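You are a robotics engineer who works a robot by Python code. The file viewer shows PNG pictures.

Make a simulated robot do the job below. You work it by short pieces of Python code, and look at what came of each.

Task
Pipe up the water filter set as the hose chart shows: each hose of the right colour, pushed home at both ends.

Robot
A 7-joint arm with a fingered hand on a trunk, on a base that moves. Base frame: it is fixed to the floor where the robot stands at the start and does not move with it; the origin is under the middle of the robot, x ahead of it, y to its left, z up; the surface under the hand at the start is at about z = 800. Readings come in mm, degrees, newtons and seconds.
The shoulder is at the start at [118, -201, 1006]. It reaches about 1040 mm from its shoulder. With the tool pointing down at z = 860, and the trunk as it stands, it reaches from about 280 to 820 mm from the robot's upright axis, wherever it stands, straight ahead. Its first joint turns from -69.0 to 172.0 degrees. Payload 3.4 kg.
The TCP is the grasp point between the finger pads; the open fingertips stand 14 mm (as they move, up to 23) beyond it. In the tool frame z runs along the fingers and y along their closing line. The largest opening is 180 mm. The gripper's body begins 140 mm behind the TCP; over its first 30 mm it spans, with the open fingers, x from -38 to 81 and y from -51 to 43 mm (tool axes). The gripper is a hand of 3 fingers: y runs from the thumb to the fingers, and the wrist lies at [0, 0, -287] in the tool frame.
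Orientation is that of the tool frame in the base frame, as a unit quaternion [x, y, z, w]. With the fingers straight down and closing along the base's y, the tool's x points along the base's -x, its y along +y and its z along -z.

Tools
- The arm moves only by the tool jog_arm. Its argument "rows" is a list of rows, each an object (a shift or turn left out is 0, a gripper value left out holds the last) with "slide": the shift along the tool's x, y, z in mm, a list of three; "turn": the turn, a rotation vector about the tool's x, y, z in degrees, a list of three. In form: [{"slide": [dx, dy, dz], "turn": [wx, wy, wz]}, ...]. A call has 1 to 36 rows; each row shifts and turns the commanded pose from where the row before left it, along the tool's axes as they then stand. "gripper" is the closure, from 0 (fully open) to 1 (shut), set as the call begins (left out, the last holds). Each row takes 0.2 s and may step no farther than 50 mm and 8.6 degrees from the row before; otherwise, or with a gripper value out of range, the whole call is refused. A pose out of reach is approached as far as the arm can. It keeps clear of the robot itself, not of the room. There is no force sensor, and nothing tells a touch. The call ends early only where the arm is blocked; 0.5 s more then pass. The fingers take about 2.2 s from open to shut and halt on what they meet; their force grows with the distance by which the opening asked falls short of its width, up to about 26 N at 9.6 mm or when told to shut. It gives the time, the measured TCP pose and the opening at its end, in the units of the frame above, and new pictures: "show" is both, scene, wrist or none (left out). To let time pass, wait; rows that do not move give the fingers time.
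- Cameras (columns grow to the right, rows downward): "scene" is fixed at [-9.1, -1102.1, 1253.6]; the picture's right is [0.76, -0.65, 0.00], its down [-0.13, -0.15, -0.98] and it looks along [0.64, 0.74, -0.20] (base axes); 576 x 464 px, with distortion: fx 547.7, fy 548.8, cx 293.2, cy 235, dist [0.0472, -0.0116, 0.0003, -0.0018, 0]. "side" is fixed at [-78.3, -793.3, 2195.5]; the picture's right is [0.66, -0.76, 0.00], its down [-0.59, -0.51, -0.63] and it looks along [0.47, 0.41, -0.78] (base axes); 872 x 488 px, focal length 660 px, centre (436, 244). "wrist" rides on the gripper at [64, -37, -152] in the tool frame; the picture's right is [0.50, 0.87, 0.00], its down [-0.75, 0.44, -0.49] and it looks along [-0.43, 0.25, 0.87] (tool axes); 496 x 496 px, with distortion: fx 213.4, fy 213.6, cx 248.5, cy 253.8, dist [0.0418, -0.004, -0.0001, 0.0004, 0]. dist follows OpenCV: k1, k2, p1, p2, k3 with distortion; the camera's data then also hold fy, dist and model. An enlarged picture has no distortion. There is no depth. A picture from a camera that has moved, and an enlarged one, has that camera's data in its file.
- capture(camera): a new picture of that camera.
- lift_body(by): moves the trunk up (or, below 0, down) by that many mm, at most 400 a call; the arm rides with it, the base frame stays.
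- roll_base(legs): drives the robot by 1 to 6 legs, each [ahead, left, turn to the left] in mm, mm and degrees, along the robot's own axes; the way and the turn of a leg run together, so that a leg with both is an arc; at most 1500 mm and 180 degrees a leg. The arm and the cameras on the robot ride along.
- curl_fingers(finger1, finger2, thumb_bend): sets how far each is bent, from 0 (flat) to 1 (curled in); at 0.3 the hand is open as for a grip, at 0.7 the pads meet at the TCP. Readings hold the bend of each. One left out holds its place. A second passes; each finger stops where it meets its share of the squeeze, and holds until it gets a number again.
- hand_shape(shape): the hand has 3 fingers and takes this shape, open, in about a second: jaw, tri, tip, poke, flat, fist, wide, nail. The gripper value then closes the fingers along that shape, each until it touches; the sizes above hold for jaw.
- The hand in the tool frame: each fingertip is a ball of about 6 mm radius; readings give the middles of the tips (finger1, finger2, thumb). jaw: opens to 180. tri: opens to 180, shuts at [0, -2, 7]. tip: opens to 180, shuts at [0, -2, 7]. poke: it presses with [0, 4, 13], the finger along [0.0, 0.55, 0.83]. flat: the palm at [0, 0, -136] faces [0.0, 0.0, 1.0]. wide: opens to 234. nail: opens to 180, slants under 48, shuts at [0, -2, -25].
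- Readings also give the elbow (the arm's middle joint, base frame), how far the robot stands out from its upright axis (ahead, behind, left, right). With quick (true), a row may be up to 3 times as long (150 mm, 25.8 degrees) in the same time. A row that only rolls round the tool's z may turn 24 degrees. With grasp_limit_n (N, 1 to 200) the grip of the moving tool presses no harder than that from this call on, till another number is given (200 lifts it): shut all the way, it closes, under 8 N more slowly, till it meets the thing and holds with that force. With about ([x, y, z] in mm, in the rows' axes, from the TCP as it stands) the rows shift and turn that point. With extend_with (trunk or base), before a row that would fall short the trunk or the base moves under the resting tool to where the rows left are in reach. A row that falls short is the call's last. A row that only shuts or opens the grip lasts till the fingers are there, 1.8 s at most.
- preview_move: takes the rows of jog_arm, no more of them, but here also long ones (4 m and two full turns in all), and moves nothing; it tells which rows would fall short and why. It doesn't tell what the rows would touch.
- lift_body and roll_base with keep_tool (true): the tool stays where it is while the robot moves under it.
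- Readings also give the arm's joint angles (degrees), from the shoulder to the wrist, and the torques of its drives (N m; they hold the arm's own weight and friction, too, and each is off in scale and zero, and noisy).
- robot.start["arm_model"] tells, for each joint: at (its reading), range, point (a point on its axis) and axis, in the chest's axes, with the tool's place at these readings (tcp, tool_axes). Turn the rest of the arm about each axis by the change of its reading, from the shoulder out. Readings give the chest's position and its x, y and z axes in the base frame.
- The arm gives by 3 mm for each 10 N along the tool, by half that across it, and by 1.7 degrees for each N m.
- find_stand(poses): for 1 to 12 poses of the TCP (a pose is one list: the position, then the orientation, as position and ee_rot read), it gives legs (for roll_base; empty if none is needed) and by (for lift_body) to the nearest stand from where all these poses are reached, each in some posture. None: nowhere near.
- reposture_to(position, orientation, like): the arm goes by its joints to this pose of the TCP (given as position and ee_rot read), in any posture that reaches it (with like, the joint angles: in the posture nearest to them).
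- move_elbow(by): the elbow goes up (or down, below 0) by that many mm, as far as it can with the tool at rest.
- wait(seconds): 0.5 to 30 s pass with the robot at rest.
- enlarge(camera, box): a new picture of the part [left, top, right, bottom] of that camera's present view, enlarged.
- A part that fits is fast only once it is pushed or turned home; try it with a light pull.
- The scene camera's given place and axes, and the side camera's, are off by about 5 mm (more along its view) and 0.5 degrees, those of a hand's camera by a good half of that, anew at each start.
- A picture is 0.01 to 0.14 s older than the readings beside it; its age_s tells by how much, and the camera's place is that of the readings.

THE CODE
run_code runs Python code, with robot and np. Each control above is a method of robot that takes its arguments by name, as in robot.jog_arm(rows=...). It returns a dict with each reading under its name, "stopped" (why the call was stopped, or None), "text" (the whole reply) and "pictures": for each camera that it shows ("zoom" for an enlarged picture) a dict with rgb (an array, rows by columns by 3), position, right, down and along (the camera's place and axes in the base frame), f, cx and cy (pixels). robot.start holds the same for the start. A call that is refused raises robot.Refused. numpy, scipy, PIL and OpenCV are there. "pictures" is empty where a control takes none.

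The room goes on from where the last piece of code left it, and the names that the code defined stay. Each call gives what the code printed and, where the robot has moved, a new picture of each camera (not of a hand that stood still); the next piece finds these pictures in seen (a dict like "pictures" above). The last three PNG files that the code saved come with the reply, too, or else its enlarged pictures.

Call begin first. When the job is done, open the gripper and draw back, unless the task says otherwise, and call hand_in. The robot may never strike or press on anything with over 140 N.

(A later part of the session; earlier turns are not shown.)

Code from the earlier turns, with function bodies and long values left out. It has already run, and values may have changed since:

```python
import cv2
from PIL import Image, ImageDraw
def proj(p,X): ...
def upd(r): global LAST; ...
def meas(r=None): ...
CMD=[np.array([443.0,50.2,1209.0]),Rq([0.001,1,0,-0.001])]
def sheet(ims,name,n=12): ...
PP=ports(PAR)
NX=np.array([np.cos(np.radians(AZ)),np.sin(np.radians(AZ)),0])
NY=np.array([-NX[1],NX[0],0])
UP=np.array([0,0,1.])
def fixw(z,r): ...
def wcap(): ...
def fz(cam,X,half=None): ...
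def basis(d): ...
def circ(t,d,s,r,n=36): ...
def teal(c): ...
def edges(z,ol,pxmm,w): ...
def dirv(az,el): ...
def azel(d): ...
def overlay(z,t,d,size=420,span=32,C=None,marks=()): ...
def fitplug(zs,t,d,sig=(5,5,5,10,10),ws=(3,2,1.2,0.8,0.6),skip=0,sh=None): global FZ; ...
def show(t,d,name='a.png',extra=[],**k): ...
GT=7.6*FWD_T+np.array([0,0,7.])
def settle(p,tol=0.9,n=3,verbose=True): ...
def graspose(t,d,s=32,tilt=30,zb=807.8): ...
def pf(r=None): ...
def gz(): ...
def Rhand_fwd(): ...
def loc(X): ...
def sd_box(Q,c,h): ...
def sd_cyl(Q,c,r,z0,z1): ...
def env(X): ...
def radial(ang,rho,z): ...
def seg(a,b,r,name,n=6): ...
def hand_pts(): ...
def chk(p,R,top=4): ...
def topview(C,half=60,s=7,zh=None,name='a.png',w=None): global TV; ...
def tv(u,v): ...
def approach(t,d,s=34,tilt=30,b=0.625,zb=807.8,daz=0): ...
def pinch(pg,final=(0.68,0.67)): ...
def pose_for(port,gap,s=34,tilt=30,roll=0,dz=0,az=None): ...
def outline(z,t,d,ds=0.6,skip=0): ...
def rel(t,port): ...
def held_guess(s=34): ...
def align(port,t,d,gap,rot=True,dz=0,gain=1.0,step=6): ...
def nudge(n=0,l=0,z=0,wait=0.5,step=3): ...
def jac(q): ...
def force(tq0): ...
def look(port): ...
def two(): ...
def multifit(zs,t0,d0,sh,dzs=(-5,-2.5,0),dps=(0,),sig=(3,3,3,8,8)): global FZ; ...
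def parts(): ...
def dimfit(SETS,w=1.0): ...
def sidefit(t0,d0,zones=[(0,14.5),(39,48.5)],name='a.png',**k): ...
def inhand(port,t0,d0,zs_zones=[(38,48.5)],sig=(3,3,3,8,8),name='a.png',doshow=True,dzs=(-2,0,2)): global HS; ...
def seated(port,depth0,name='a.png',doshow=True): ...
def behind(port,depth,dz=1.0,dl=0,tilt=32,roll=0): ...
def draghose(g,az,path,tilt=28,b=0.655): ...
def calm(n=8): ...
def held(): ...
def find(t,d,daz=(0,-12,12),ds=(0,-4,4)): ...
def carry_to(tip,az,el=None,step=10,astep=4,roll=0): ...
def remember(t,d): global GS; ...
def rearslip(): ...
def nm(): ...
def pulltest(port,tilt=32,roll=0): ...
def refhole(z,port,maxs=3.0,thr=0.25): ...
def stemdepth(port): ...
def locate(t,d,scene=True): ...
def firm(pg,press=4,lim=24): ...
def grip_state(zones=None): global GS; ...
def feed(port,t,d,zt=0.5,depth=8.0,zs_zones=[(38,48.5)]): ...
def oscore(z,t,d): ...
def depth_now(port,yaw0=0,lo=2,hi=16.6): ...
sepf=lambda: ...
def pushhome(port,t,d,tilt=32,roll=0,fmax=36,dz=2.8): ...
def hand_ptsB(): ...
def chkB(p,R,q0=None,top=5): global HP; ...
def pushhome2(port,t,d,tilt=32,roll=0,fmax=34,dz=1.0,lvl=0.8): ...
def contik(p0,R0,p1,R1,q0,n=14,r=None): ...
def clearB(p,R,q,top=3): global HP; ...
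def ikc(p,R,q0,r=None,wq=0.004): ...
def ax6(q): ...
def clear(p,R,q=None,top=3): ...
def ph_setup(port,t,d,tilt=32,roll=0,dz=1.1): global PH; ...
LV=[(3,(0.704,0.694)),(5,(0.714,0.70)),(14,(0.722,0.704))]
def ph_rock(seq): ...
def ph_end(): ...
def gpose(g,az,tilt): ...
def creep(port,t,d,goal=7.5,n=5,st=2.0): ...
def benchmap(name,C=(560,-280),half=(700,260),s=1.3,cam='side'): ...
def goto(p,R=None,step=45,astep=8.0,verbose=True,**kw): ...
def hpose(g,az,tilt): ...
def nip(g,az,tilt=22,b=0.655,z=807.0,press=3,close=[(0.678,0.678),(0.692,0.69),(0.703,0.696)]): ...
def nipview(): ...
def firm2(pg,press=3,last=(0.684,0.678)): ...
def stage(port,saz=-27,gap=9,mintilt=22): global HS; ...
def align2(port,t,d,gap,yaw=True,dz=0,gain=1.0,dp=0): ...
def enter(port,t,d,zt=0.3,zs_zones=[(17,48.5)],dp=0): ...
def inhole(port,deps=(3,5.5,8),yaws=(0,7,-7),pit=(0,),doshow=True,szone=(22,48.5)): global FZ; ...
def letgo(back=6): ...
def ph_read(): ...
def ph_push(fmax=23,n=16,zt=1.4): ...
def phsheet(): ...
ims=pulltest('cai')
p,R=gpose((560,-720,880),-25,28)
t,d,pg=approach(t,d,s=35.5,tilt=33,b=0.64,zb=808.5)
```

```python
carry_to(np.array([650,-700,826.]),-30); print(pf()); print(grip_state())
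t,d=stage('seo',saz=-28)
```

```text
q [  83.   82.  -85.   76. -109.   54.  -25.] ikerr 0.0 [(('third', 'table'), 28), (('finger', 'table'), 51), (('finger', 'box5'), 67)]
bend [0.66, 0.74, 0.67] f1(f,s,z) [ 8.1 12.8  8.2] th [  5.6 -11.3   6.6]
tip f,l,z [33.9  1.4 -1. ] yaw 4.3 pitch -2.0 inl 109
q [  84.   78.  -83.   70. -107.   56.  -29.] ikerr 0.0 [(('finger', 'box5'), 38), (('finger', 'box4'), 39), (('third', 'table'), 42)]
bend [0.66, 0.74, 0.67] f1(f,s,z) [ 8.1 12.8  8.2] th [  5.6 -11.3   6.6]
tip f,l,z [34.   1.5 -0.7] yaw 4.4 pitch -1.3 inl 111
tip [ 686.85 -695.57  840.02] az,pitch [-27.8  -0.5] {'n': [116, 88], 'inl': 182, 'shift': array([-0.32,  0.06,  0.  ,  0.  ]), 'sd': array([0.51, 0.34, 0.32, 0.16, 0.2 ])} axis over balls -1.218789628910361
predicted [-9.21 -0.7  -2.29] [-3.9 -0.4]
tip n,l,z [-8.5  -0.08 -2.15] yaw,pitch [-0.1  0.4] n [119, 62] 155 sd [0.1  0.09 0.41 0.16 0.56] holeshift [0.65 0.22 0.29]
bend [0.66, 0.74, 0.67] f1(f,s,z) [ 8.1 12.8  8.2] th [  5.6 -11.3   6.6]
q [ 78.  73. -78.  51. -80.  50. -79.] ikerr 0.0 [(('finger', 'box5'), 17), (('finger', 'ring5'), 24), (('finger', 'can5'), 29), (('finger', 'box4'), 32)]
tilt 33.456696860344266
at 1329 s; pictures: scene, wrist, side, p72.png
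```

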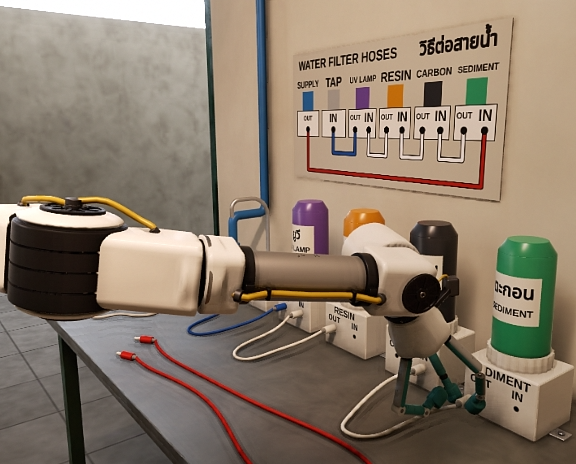

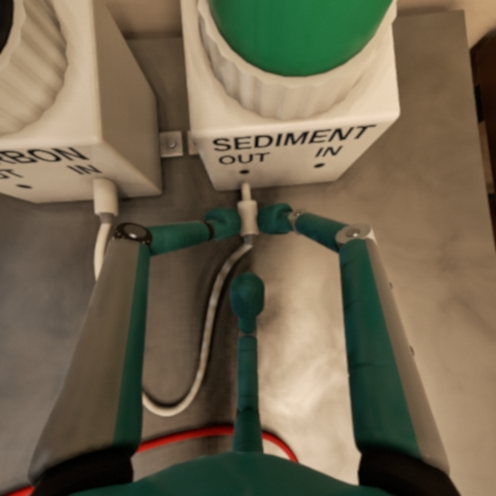

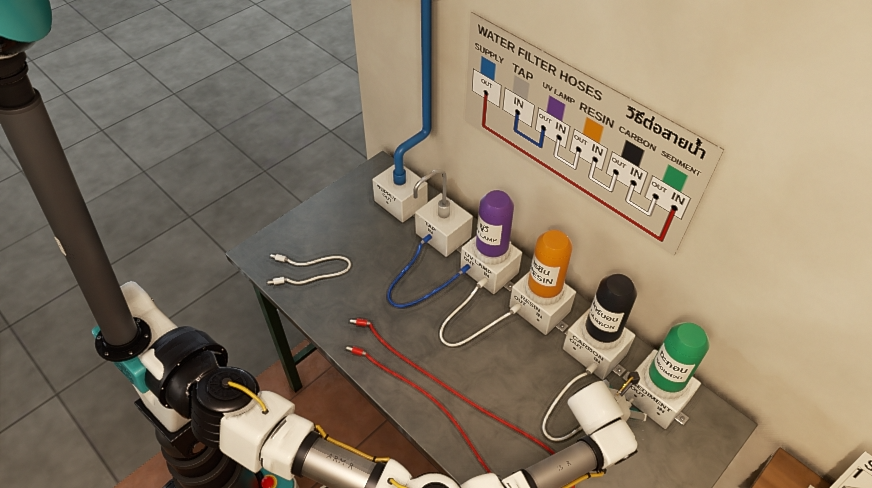

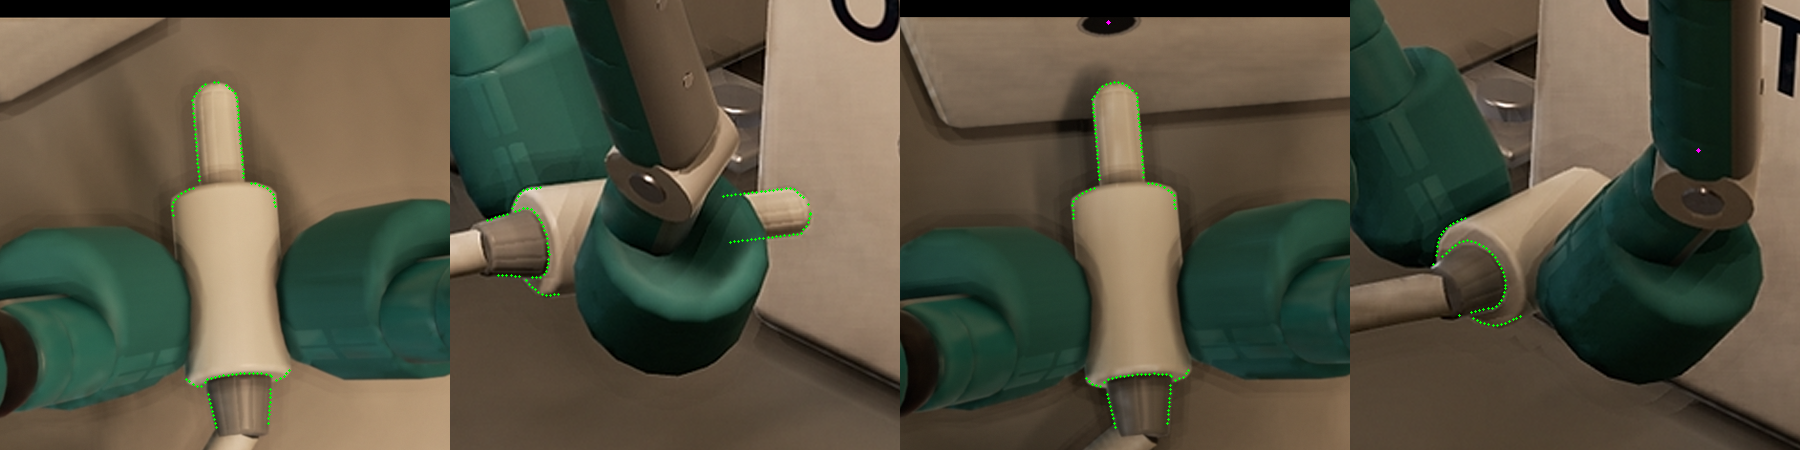

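```python
t,d=enter('seo',t,d)
if rel(t,'seo')[0]>1.2: t,d=creep('seo',t,d,n=6)
```

```text
tip n,l,z [-4.3  -0.06  0.81] yaw,pitch [-0.1  0.2] n [121, 91] 187 sd [0.09 0.09 0.26 0.16 0.38] holeshift [-0.84 -0.27 -0.34]
tip n,l,z [-2.16  0.09 -0.27] yaw,pitch [-0.1  0.4] n [120, 90] 179 sd [0.1  0.09 0.27 0.16 0.4 ] holeshift [0.55 0.29 0.21]
n 0.3 slip [-0.27  0.18  0.14] 54 [ 0.2 -0.5  0. ] bend [0.66, 0.74, 0.67] f1(f,s,z) [ 8.1 12.8  8.2] th [  5.6 -11.3   6.6]
n 2.6 slip [-0.26  0.23  0.19] 53 [ 1.6  0.1 -2. ] bend [0.66, 0.74, 0.67] f1(f,s,z) [ 8.1 12.8  8.2] th [  5.6 -11.3   6.6]
tip n,l,z [ 2.09 -0.01  0.77] yaw,pitch [-0.1 -0.2] [109, 88] 165 pads [-33.25   1.37   0.93]
s 35.3 [-0.2  0.2  1.5] bend [0.66, 0.74, 0.67] f1(f,s,z) [ 6.2 13.1  8.2] th [ 5.7 -9.4  6.7]
tip n,l,z [4.3  0.14 0.08] yaw,pitch [-0.1 -0.7] [108, 89] 159 pads [-30.25   0.1    2.18]
s 34.5 [ 1.8 -0.2  1.7] bend [0.66, 0.74, 0.67] f1(f,s,z) [ 6.2 13.1  8.2] th [ 5.7 -9.4  6.7]
tip n,l,z [ 4.46 -0.1   0.25] yaw,pitch [-0.9 -0.7] [97, 88] 151 pads [-30.3    0.9    1.98]
s 34.8 [ 2.9 -0.5  1.4] bend [0.66, 0.74, 0.67] f1(f,s,z) [ 5.9 14.4  8. ] th [ 5.7 -9.4  6.7]
tip n,l,z [ 5.12 -0.23  0.18] yaw,pitch [-0.3  0.8] [101, 83] 152 pads [-29.07  -0.31  -0.8 ]
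s 34.2 [ 4.8 -1.1  1.4] bend [0.66, 0.74, 0.67] f1(f,s,z) [ 5.9 14.4  8. ] th [ 4.6 -9.   5.6]
tip n,l,z [6.24 0.03 0.27] yaw,pitch [2.1 1.9] [97, 84] 150 pads [-27.65  -1.3    0.17]
s 33.9 [ 2.8 -0.9  1.3] bend [0.66, 0.74, 0.67] f1(f,s,z) [ 5.9 14.4  8. ] th [ 4.6 -9.   5.6]
tip n,l,z [ 9.02 -0.31  0.65] yaw,pitch [1.1 1.9] [62, 86] 118 pads [-23.92  -1.87   0.87]
at 1340 s; pictures: scene, wrist, side, p73.png, p74.png
```

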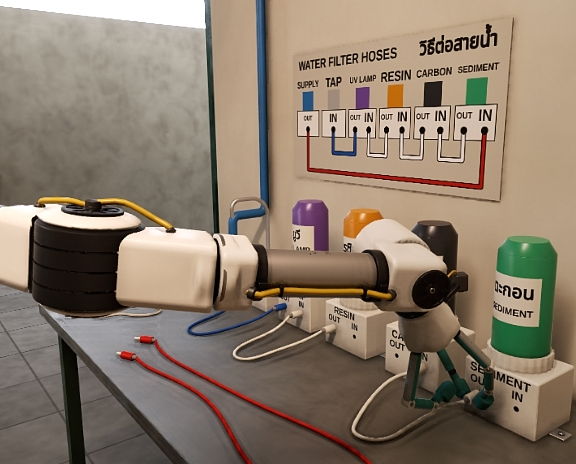

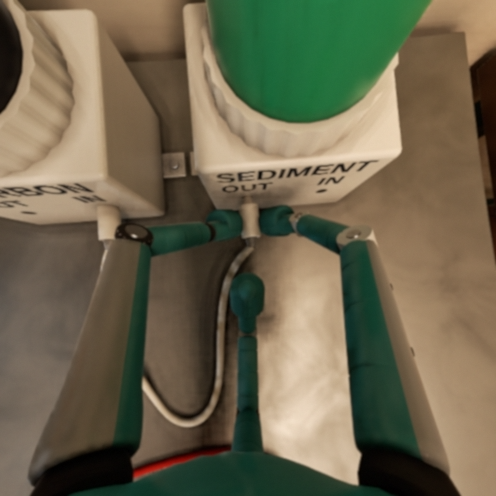

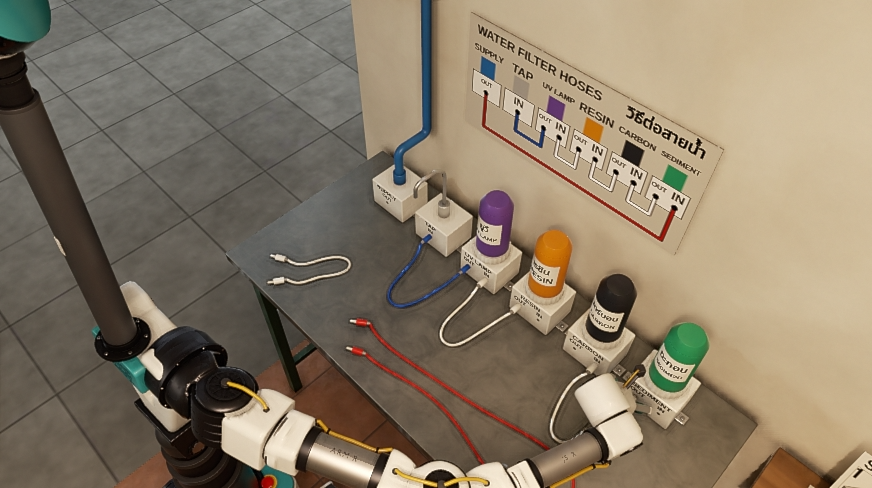

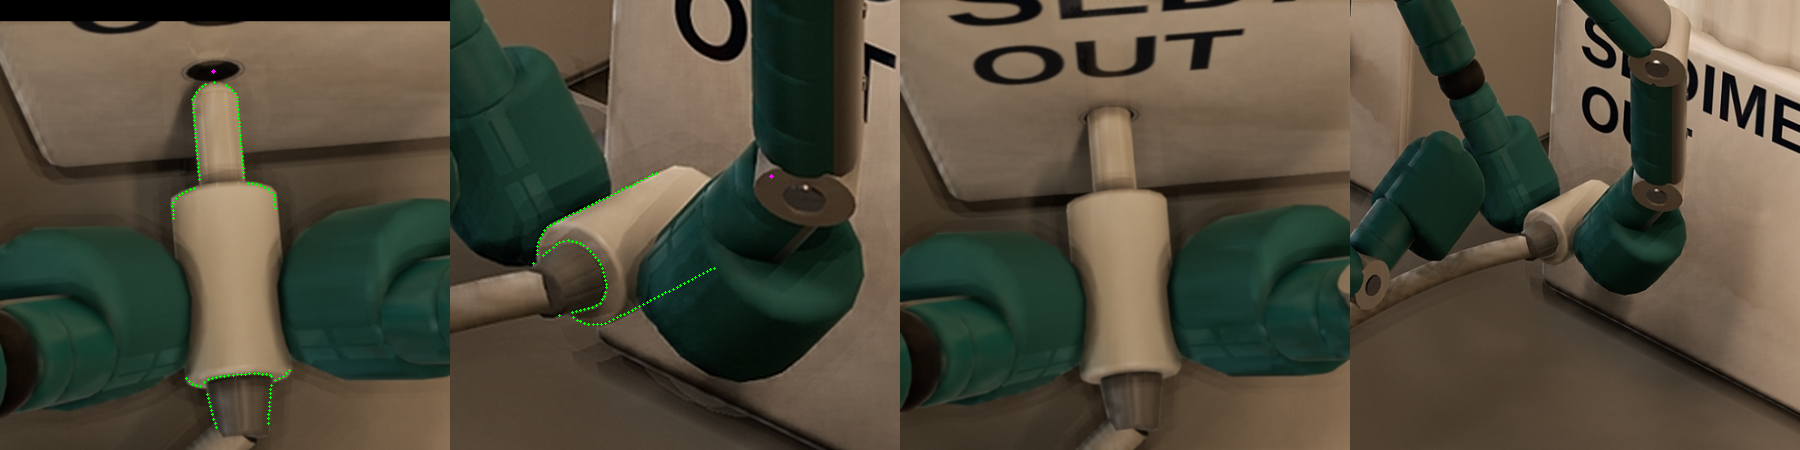

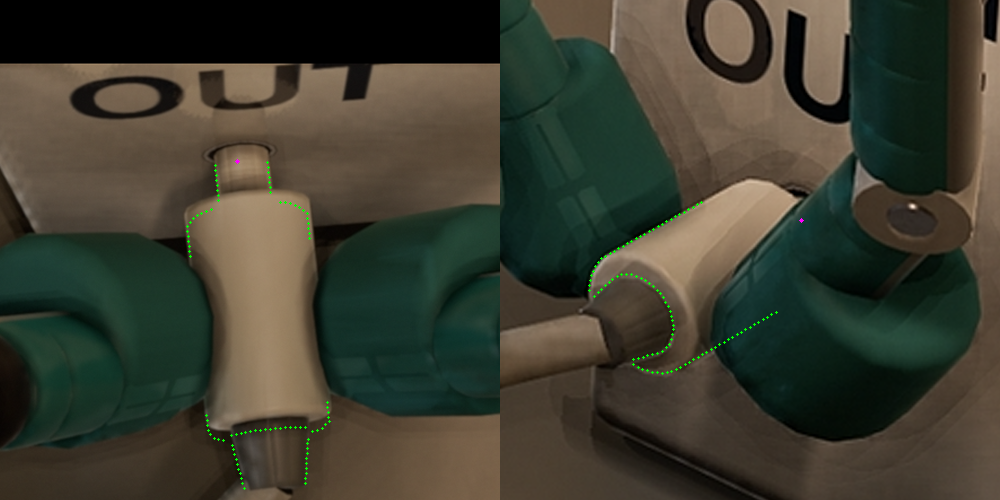

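```python
def ph_push(fmax=23,n=16,zt=1.8):
    port=PH['port']; upv=PH.get('upv',UP); lat=np.cross(upv,NX); stall=0
    for _ in range(n):
        k=PH['k']; F=PH['F']; PH['k']+=1; yw=PH.get('yw',0)
        if sepf()<8.5 or sepf()>20.5: print('lost the ferrule'); return 'lost'
        db=lambda x,b: np.sign(x)*max(0,abs(x)-b)
        p,Rm=meas(); ze=zt-(p+Rm@GT-PP[port])@upv; Fl=(NY*F[1]+UP*F[2])@lat; Fu=(NY*F[1]+UP*F[2])@upv
        cl=np.clip(0.45*db(yw,0.4)-0.15*db(Fl,1.5),-1.3,1.3)
        cz=np.clip(0.55*ze,-0.6,1.5) if F[0]<9 else np.clip(max(0.45*ze,-0.35*db(Fu,1.5)),0,1.2)
        cor=PH['e']*0.5 if k==0 else lat*cl+upv*cz
        lim=fmax if not PH['home'] else 20
        st=0 if F[0]>lim else (1.5 if (F[0]>12 and abs(yw)>2.5) else 2.5); stall+=(st==0)
        goto(CMD[0]+cor+NX*st,step=3,verbose=False); upd(robot.wait(seconds=0.5))
        F,g,dn,tp=ph_read()
        if dn>15.2 and tp[0]>-34.0: PH['home']+=1
        if dn<7.5 and F[0]>14: return 'jam'
        if PH['home']>=2 and F[0]>17: return 'home'
        if stall>=3: return 'force'
        if tp[0]>-26: return 'far'
        if PH['lev']<3 and F[0]>LV[PH['lev']][0] and not PH['home']: b=LV[PH['lev']][1]; upd(robot.curl_fingers(finger1=b[0],thumb_bend=b[1])); PH['lev']+=1
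letgo(8); t,d=inhole('seo',deps=(9,10.5),yaws=(0,-3),pit=(0,4),doshow=False)
t,d=ph_setup('seo',t,d,tilt=32,dz=1.2)
st=ph_push(); print(st); phsheet()
```

```text
tip n,l,z [ 8.57 -0.43  0.72] yaw,pitch [ 1.2 -0.2] [87, 90] 141 pads [-28.85   0.12   4.56]
tip n,l,z [ 8.74 -0.16  0.69] yaw,pitch [ 1.4 -0. ] [89, 86] 145 pads [-36.63  -1.65   4.94]
start off [-0.92  0.39 -0.13] cmd off [-0.61 -0.09 -1.01]
on ferrule bend [0.69, 0.74, 0.68] f1(f,s,z) [5.9 9.  6.6] th [  6.5 -10.5   8.3] sep 19.6 tips [-41.44   0.31   0.74] ferrule [-39.74  -1.33   0.7 ]
cmd [ 2.5  0.5 -0.3] pad [-37.9  -0.    3.3] tips [-40.4   1.1   3. ] F [0.6 0.  0.6] sep 17.4 depth 10.2 yaw 0.0
cmd [ 5.   0.5 -0.9] pad [-36.5   0.9   2.1] tips [-36.8   0.2   0.9] F [ 1.7  0.2 -1.3] sep 21.5 depth 8.0 yaw -1.6
lost the ferrule
lost
at 1357 s; pictures: scene, wrist, side, p75.png
```

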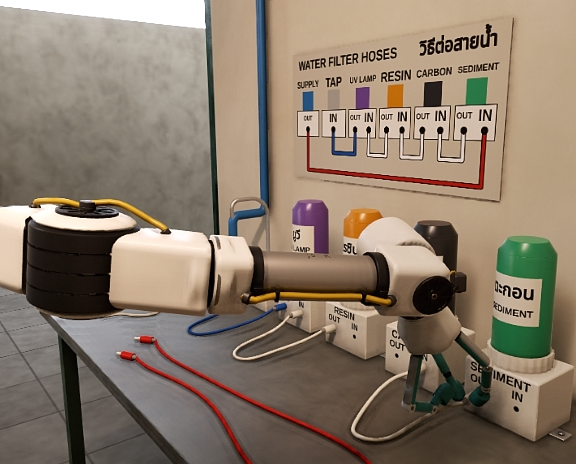

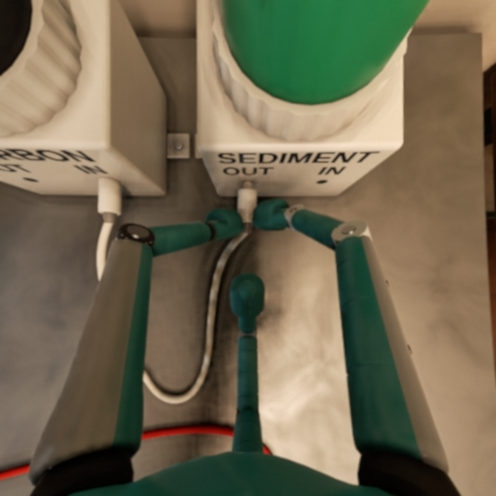

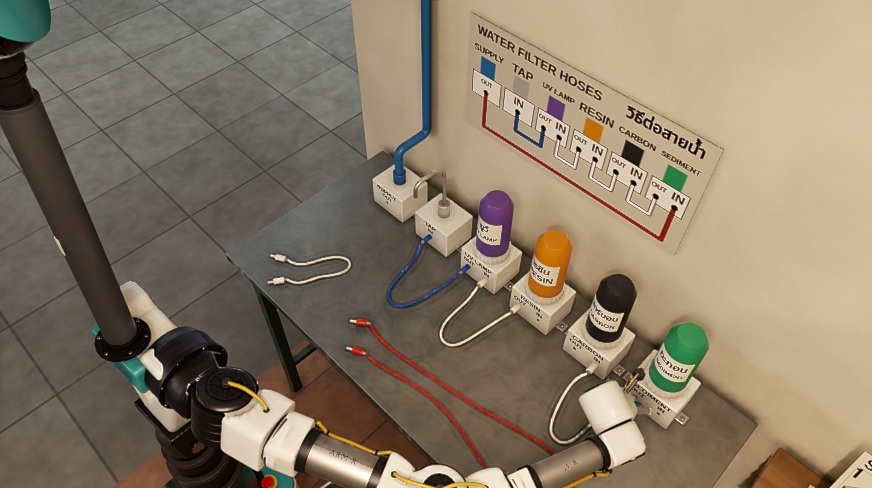

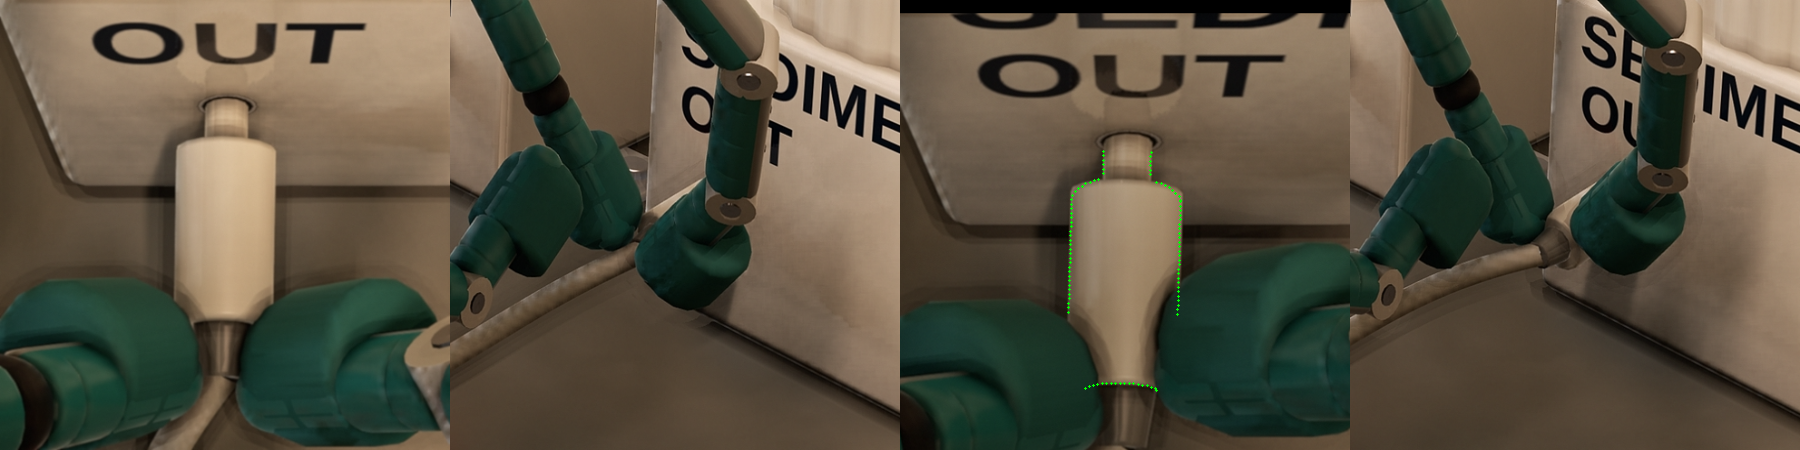

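```python
t,d=ph_end()
t,d=ph_setup('seo',t,d,tilt=32,dz=0.6)
upd(robot.curl_fingers(finger1=0.702,thumb_bend=0.693)); print(pf(),sepf())
st=ph_push(zt=1.6); print(st); phsheet()
```

```text
tip n,l,z [ 8.65 -0.32  0.6 ] yaw,pitch [-1.   3.3] [90, 66] 128 pads [-47.24   1.16   7.07]
tip n,l,z [ 8.06 -0.67  1.13] yaw,pitch [-0.9  3.7] [87, 85] 144 pads [-37.36   0.33   1.17]
start off [ 0.27 -0.88  0.64] cmd off [ 0.11 -0.2  -0.4 ]
on ferrule bend [0.69, 0.74, 0.67] f1(f,s,z) [3.9 7.7 7.1] th [  5.6 -10.1   5.6] sep 17.9 tips [-42.45   0.83  -2.  ] ferrule [-40.33   0.08  -1.98]
bend [0.7, 0.74, 0.69] f1(f,s,z) [1.7 7.  6.8] th [ 4.8 -7.5  7.2] 14.836778626103445
cmd [ 2.5 -0.   0.8] pad [-40.    0.5  -0.2] tips [-43.2  -0.1  -4. ] F [ 1.8 -1.2 -1.4] sep 16.4 depth 8.2 yaw 2.1
cmd [5.  0.7 1.8] pad [-37.7   0.7   0.5] tips [-42.3  -2.   -2.3] F [ 3.6 -1.5 -1.3] sep 15.9 depth 9.1 yaw 2.8
cmd [7.5 1.8 2.3] pad [-34.1   2.7   0.5] tips [-39.3   1.5  -2. ] F [ 3.1 -1.4 -0.9] sep 14.0 depth 10.1 yaw 2.1
cmd [10.   2.6  2.9] pad [-33.3   2.    0.1] tips [-36.9   3.4  -3.2] F [ 7.2 -0.2 -0.3] sep 15.4 depth 11.5 yaw -2.7
cmd [12.5  1.5  3.4] pad [-33.2   0.9   1.6] tips [-36.3   3.4  -0.7] F [10.3 -1.3  0.7] sep 14.6 depth 12.4 yaw -2.4
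cmd [15.   0.6  3.4] pad [-27.7   2.5   1.4] tips [-34.   -0.2  -1.3] F [ 6.5 -3.7 -0.4] sep 15.3 depth 15.3 yaw 3.7
cmd [17.5  1.9  3.5] pad [-27.3   1.7   3. ] tips [-32.5   0.8   0.5] F [ 9.9 -2.3  0.2] sep 14.5 depth 16.6 yaw 0.7
cmd [20.   2.2  3.5] pad [-25.8   3.5   2.3] tips [-31.2   2.1  -0.8] F [13.3 -2.   0. ] sep 13.4 depth 17.4 yaw -1.6
cmd [22.5  1.7  3.5] pad [-27.    1.1   1.7] tips [-30.4   1.9  -1.5] F [19.6 -1.4 -1.2] sep 13.8 depth 16.8 yaw -0.6
home
at 1385 s; pictures: scene, wrist, side, p76.png, p77.png
```

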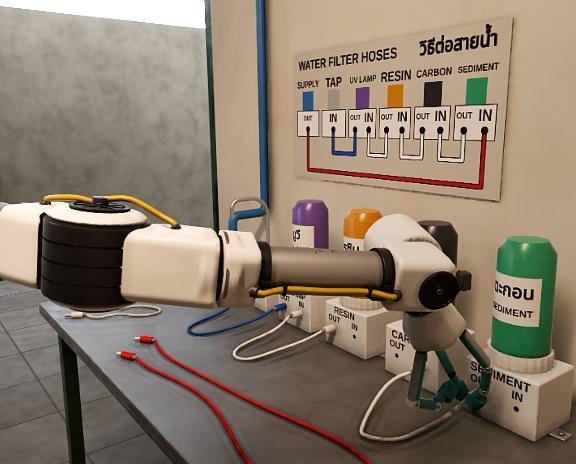

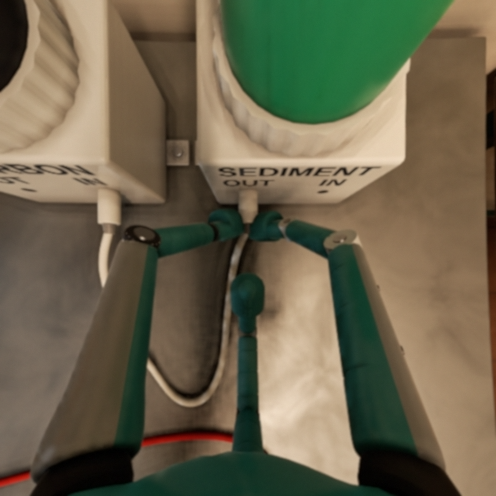

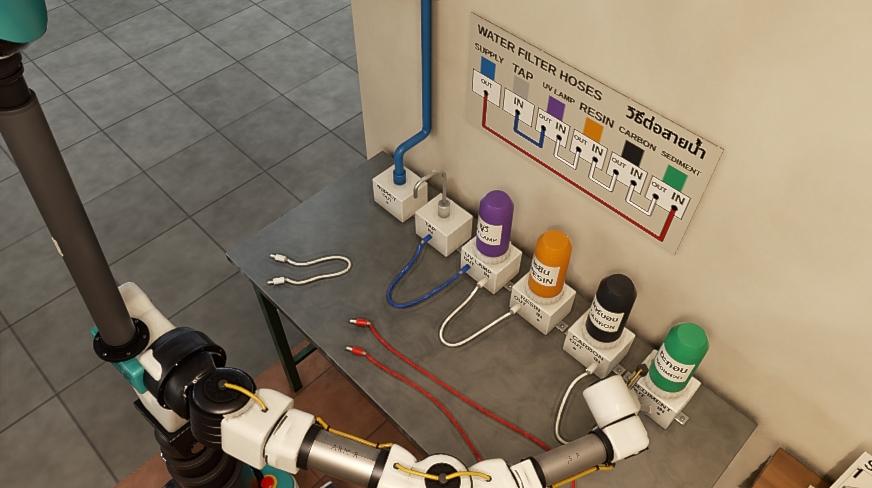

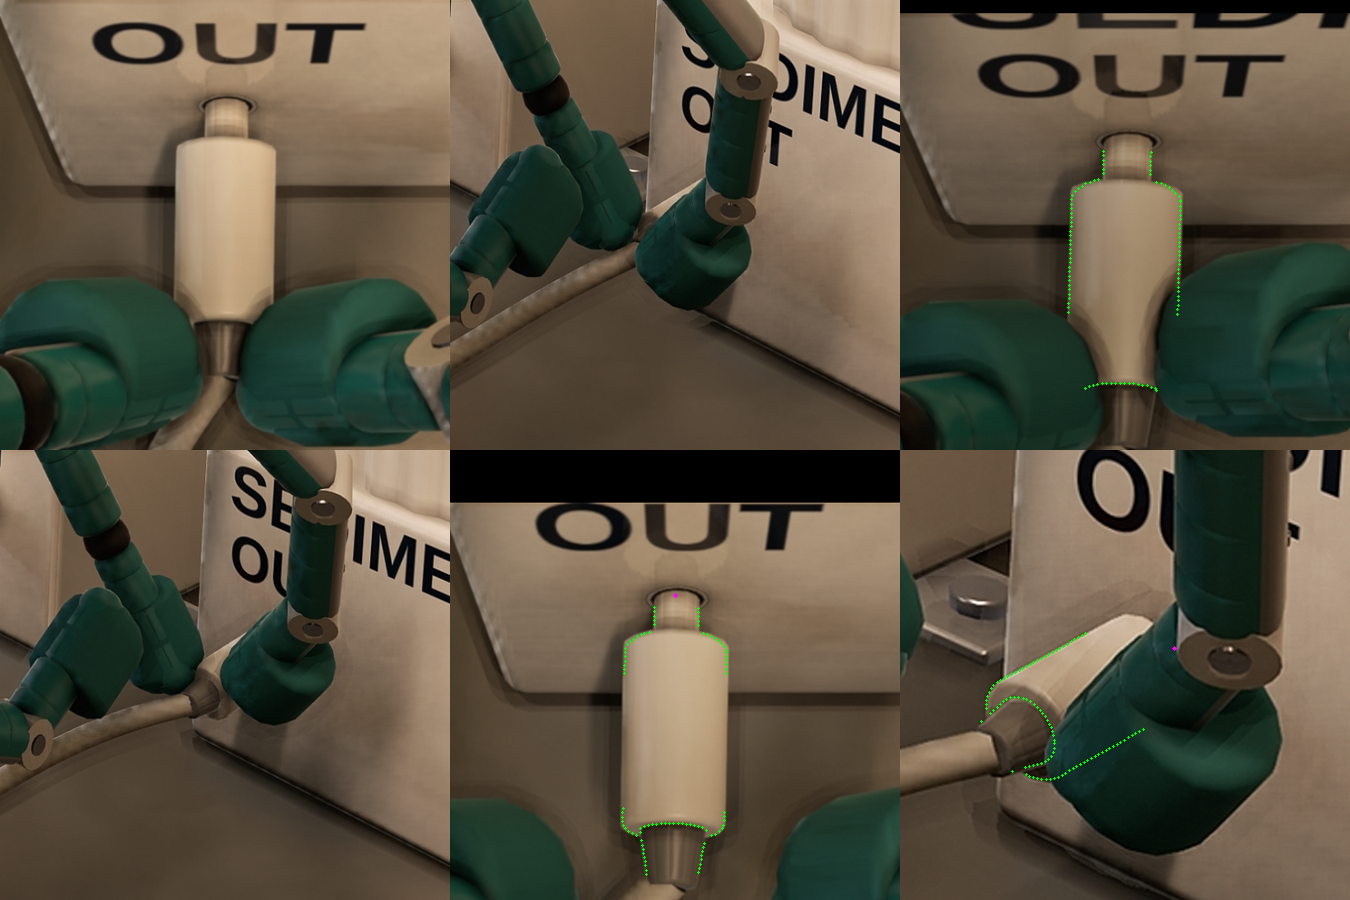

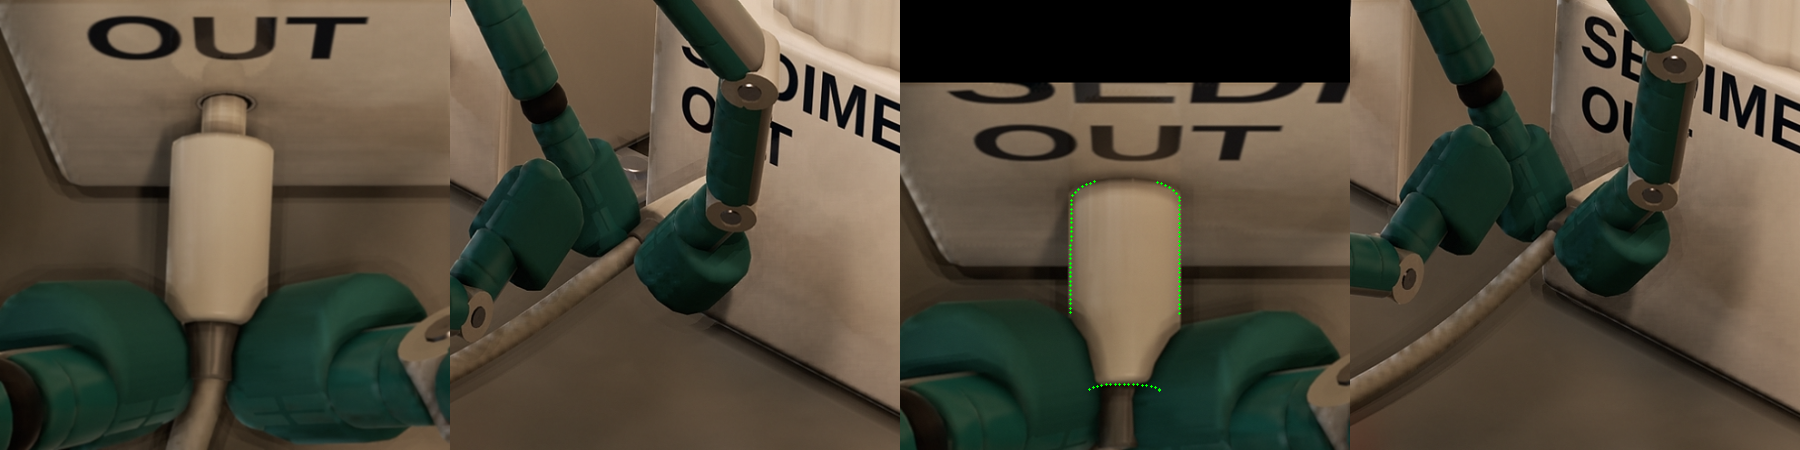

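```python
t,d=ph_end()
ims=pulltest('seo'); sheet(ims,nm(),2)
nudge(n=-25,z=25,wait=0,step=8); nudge(n=-60,z=60,wait=0,step=25)
upd(robot.curl_fingers(finger1=0.58,thumb_bend=0.58))
for g,az,tl in [((560,-400,950),0,25),((530,-100,950),10,20),((490,130,900),30,12)]:
    p,R=gpose(g,az,tl); goto(p,R,step=40,verbose=False)
upd(robot.wait(seconds=0.6)); topview([490,140],half=130,s=3.5,name=nm())
```

```text
tip n,l,z [14.98 -0.3   0.49] yaw,pitch [ 0.5 -0.8] [60, 61] 109 pads [-38.25   1.65   7.97]
pull [-4.7  0.9  1.5] bend [0.67, 0.74, 0.68] f1(f,s,z) [ 6.2 11.6  8.4] th [  6.7 -10.7   8.2]
tip n,l,z [15.69 -0.17  0.43] yaw,pitch [0.9 0.4] [143, 111] 219 wrist shift [-0.63  0.33]
at 1415 s; pictures: scene, wrist, side, p78.png, p79.png, p80.png
```

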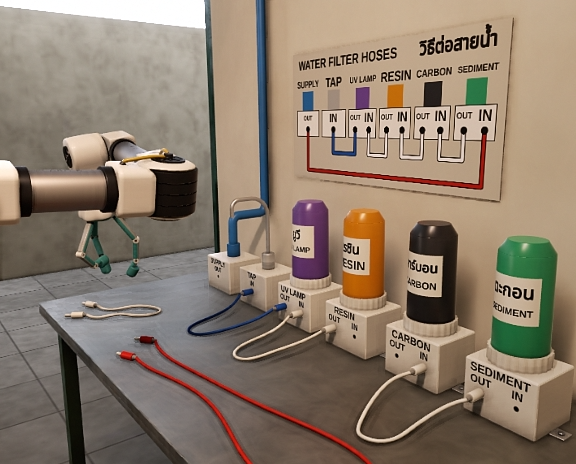

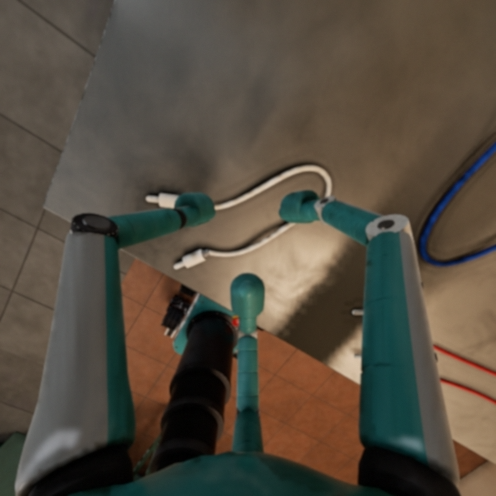

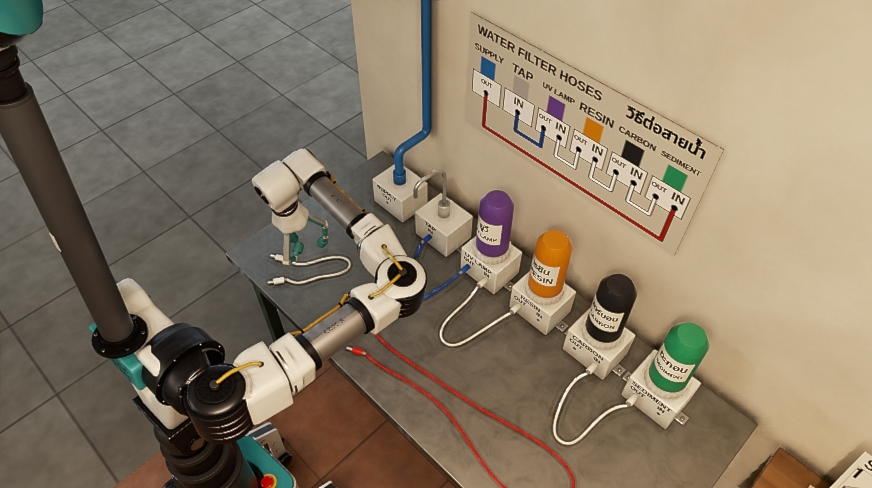

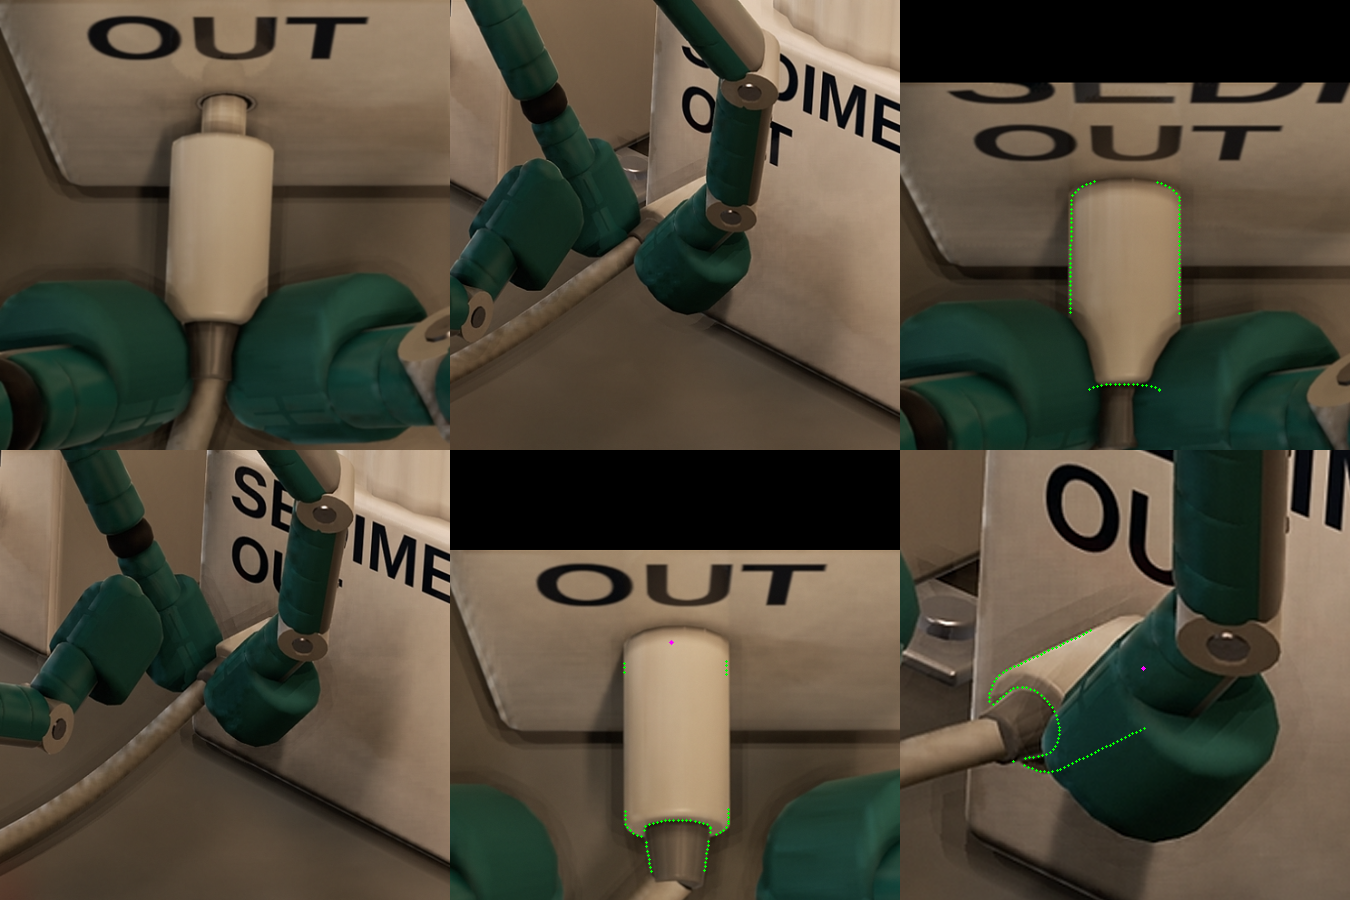

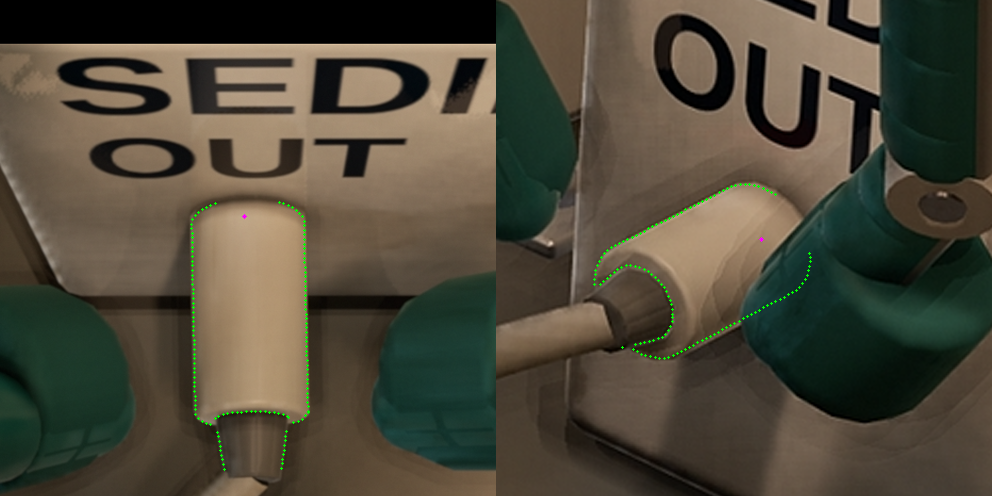

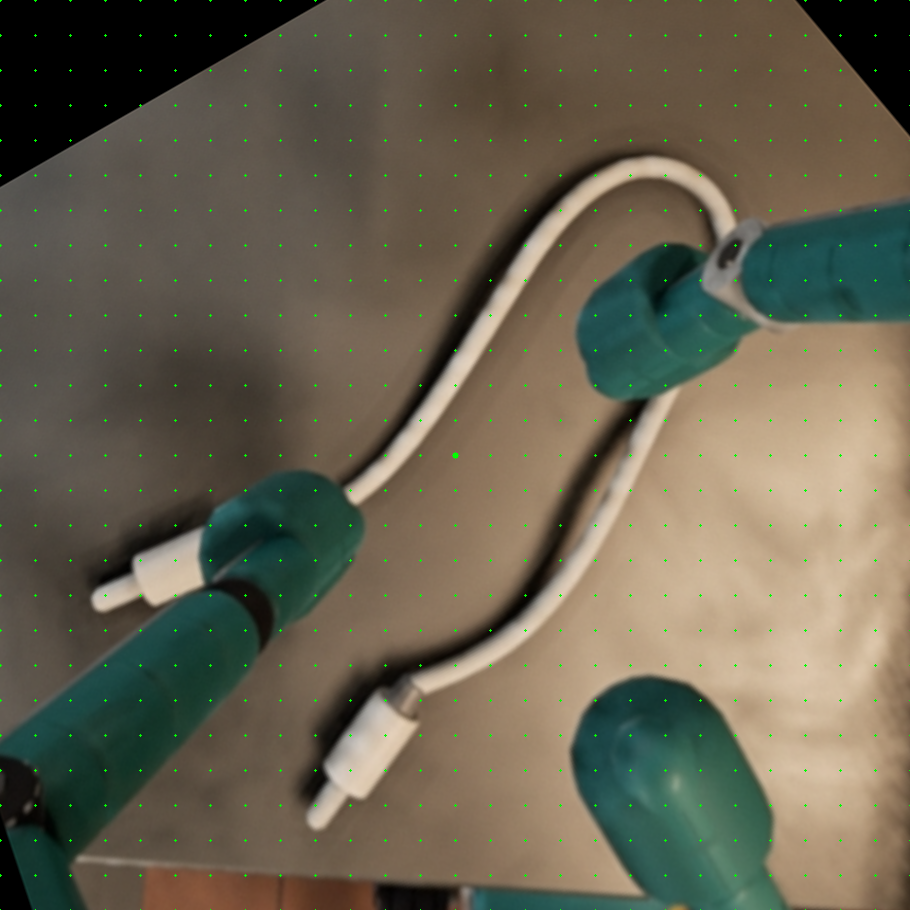

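```python
def hoseheights(pts,C,half=50):
    w=wcap(); zs=fz('scene',np.array([C[0],C[1],805.]),half=half); im=cv2.resize(zs['rgb'],None,fx=2,fy=2,interpolation=cv2.INTER_CUBIC).copy()
    g=cv2.GaussianBlur(zs['rgb'].astype(np.float32),(0,0),0.7); sc=g[...,0]-g[...,2]; o=w['position']
    for (u,v) in pts:
        X=tv(u,v); zz=np.arange(796,826,0.5); P=o+(X-o)*((zz-o[2])/(X[2]-o[2]))[:,None]; uv=proj(zs,P)
        s=cv2.remap(sc,uv[None,:,0].astype(np.float32),uv[None,:,1].astype(np.float32),cv2.INTER_LINEAR)[0]; m=s>14
        print((u,v),X.round(1),(zz[m].min(),zz[m].max()) if m.any() else None)
        for z_,q in zip(zz,uv):
            if z_ in (803,806,809,812): cv2.circle(im,(int(2*q[0]),int(2*q[1])),2,(255,0,0) if z_==803 else (0,160,255),-1)
    Image.fromarray(im).save(nm())
hoseheights([(420,425),(470,350),(520,265),(580,195),(650,166),(705,190),(660,405),(630,460),(598,530),(550,600),(490,652)],(500,130))
```

```text
(420, 425) [498.6 150.  808. ] (np.float64(801.5), np.float64(807.0))
(470, 350) [520.  135.7 808. ] (np.float64(805.0), np.float64(810.5))
(520, 265) [544.3 121.4 808. ] (np.float64(806.0), np.float64(811.0))
(580, 195) [564.3 104.3 808. ] (np.float64(803.0), np.float64(808.5))
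(650, 166) [572.6  84.3 808. ] (np.float64(796.0), np.float64(807.5))
(705, 190) [565.7  68.6 808. ] (np.float64(799.5), np.float64(813.5))
(660, 405) [504.3  81.4 808. ] (np.float64(803.0), np.float64(825.5))
(630, 460) [488.6  90.  808. ] (np.float64(806.5), np.float64(825.5))
(598, 530) [468.6  99.1 808. ] (np.float64(807.5), np.float64(825.0))
(550, 600) [448.6 112.9 808. ] (np.float64(804.5), np.float64(825.5))
(490, 652) [433.7 130.  808. ] (np.float64(803.0), np.float64(808.0))
at 1415 s; pictures: p81.png
```

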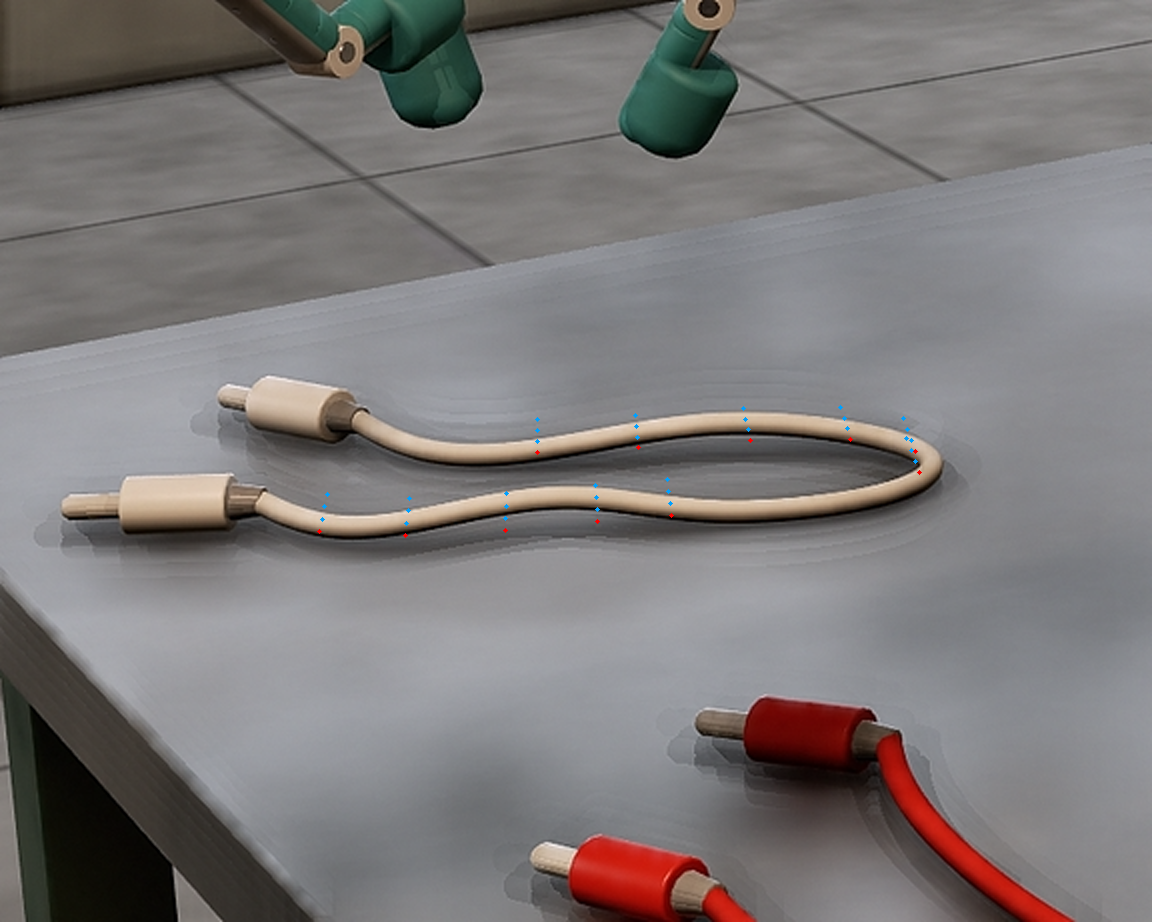

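```python
g=tv(528,253); print(g)
p,R=hpose((g[0],g[1],870),-36,20); goto(p,R,step=25,verbose=False)
ims=nip(g,-36,tilt=20,b=0.66,press=2.5,close=[(0.678,0.678),(0.692,0.69),(0.703,0.697),(0.712,0.702)])
goto(CMD[0]+[4,-4,22],step=4,verbose=False); upd(robot.wait(seconds=1.5)); print(pf(),'sep %.1f'%sepf())
sheet([cv2.resize(i,(450,450)) for i in ims+nipview()],nm(),4)
```

```text
[547.71 119.14 808.  ]
q [  90.    1.  -91.   81. -114.   97.   56.] ikerr 0.0 [(('third', 'table'), 28), (('finger', 'table'), 32), (('palm', 'table'), 113), (('wrist', 'table'), 160)]
off [-0.22 -0.28  0.42] [-0.   0.7  0.5] [809.27 807.47]
bend [0.66, 0.74, 0.67] f1(f,s,z) [ 9.  11.6  8.4] th [  6.7 -12.    7.5] sep 23.7 [808.25 808.17]
bend [0.67, 0.74, 0.69] f1(f,s,z) [4.9 9.7 8.3] th [ 4.3 -7.1  7.5] sep 16.9 [807.23 807.73]
bend [0.69, 0.74, 0.69] f1(f,s,z) [4.5 8.6 8.3] th [ 4.3 -7.8  7.3] sep 16.4 [806.99 807.8 ]
bend [0.69, 0.74, 0.69] f1(f,s,z) [4.5 8.6 8.3] th [ 3.5 -7.1  6.6] sep 15.8 [807.09 808.3 ]
bend [0.68, 0.74, 0.69] f1(f,s,z) [4.5 8.6 8.3] th [ 3.5 -7.1  6.6] sep 15.8
at 1433 s; pictures: scene, wrist, side, p82.png
```

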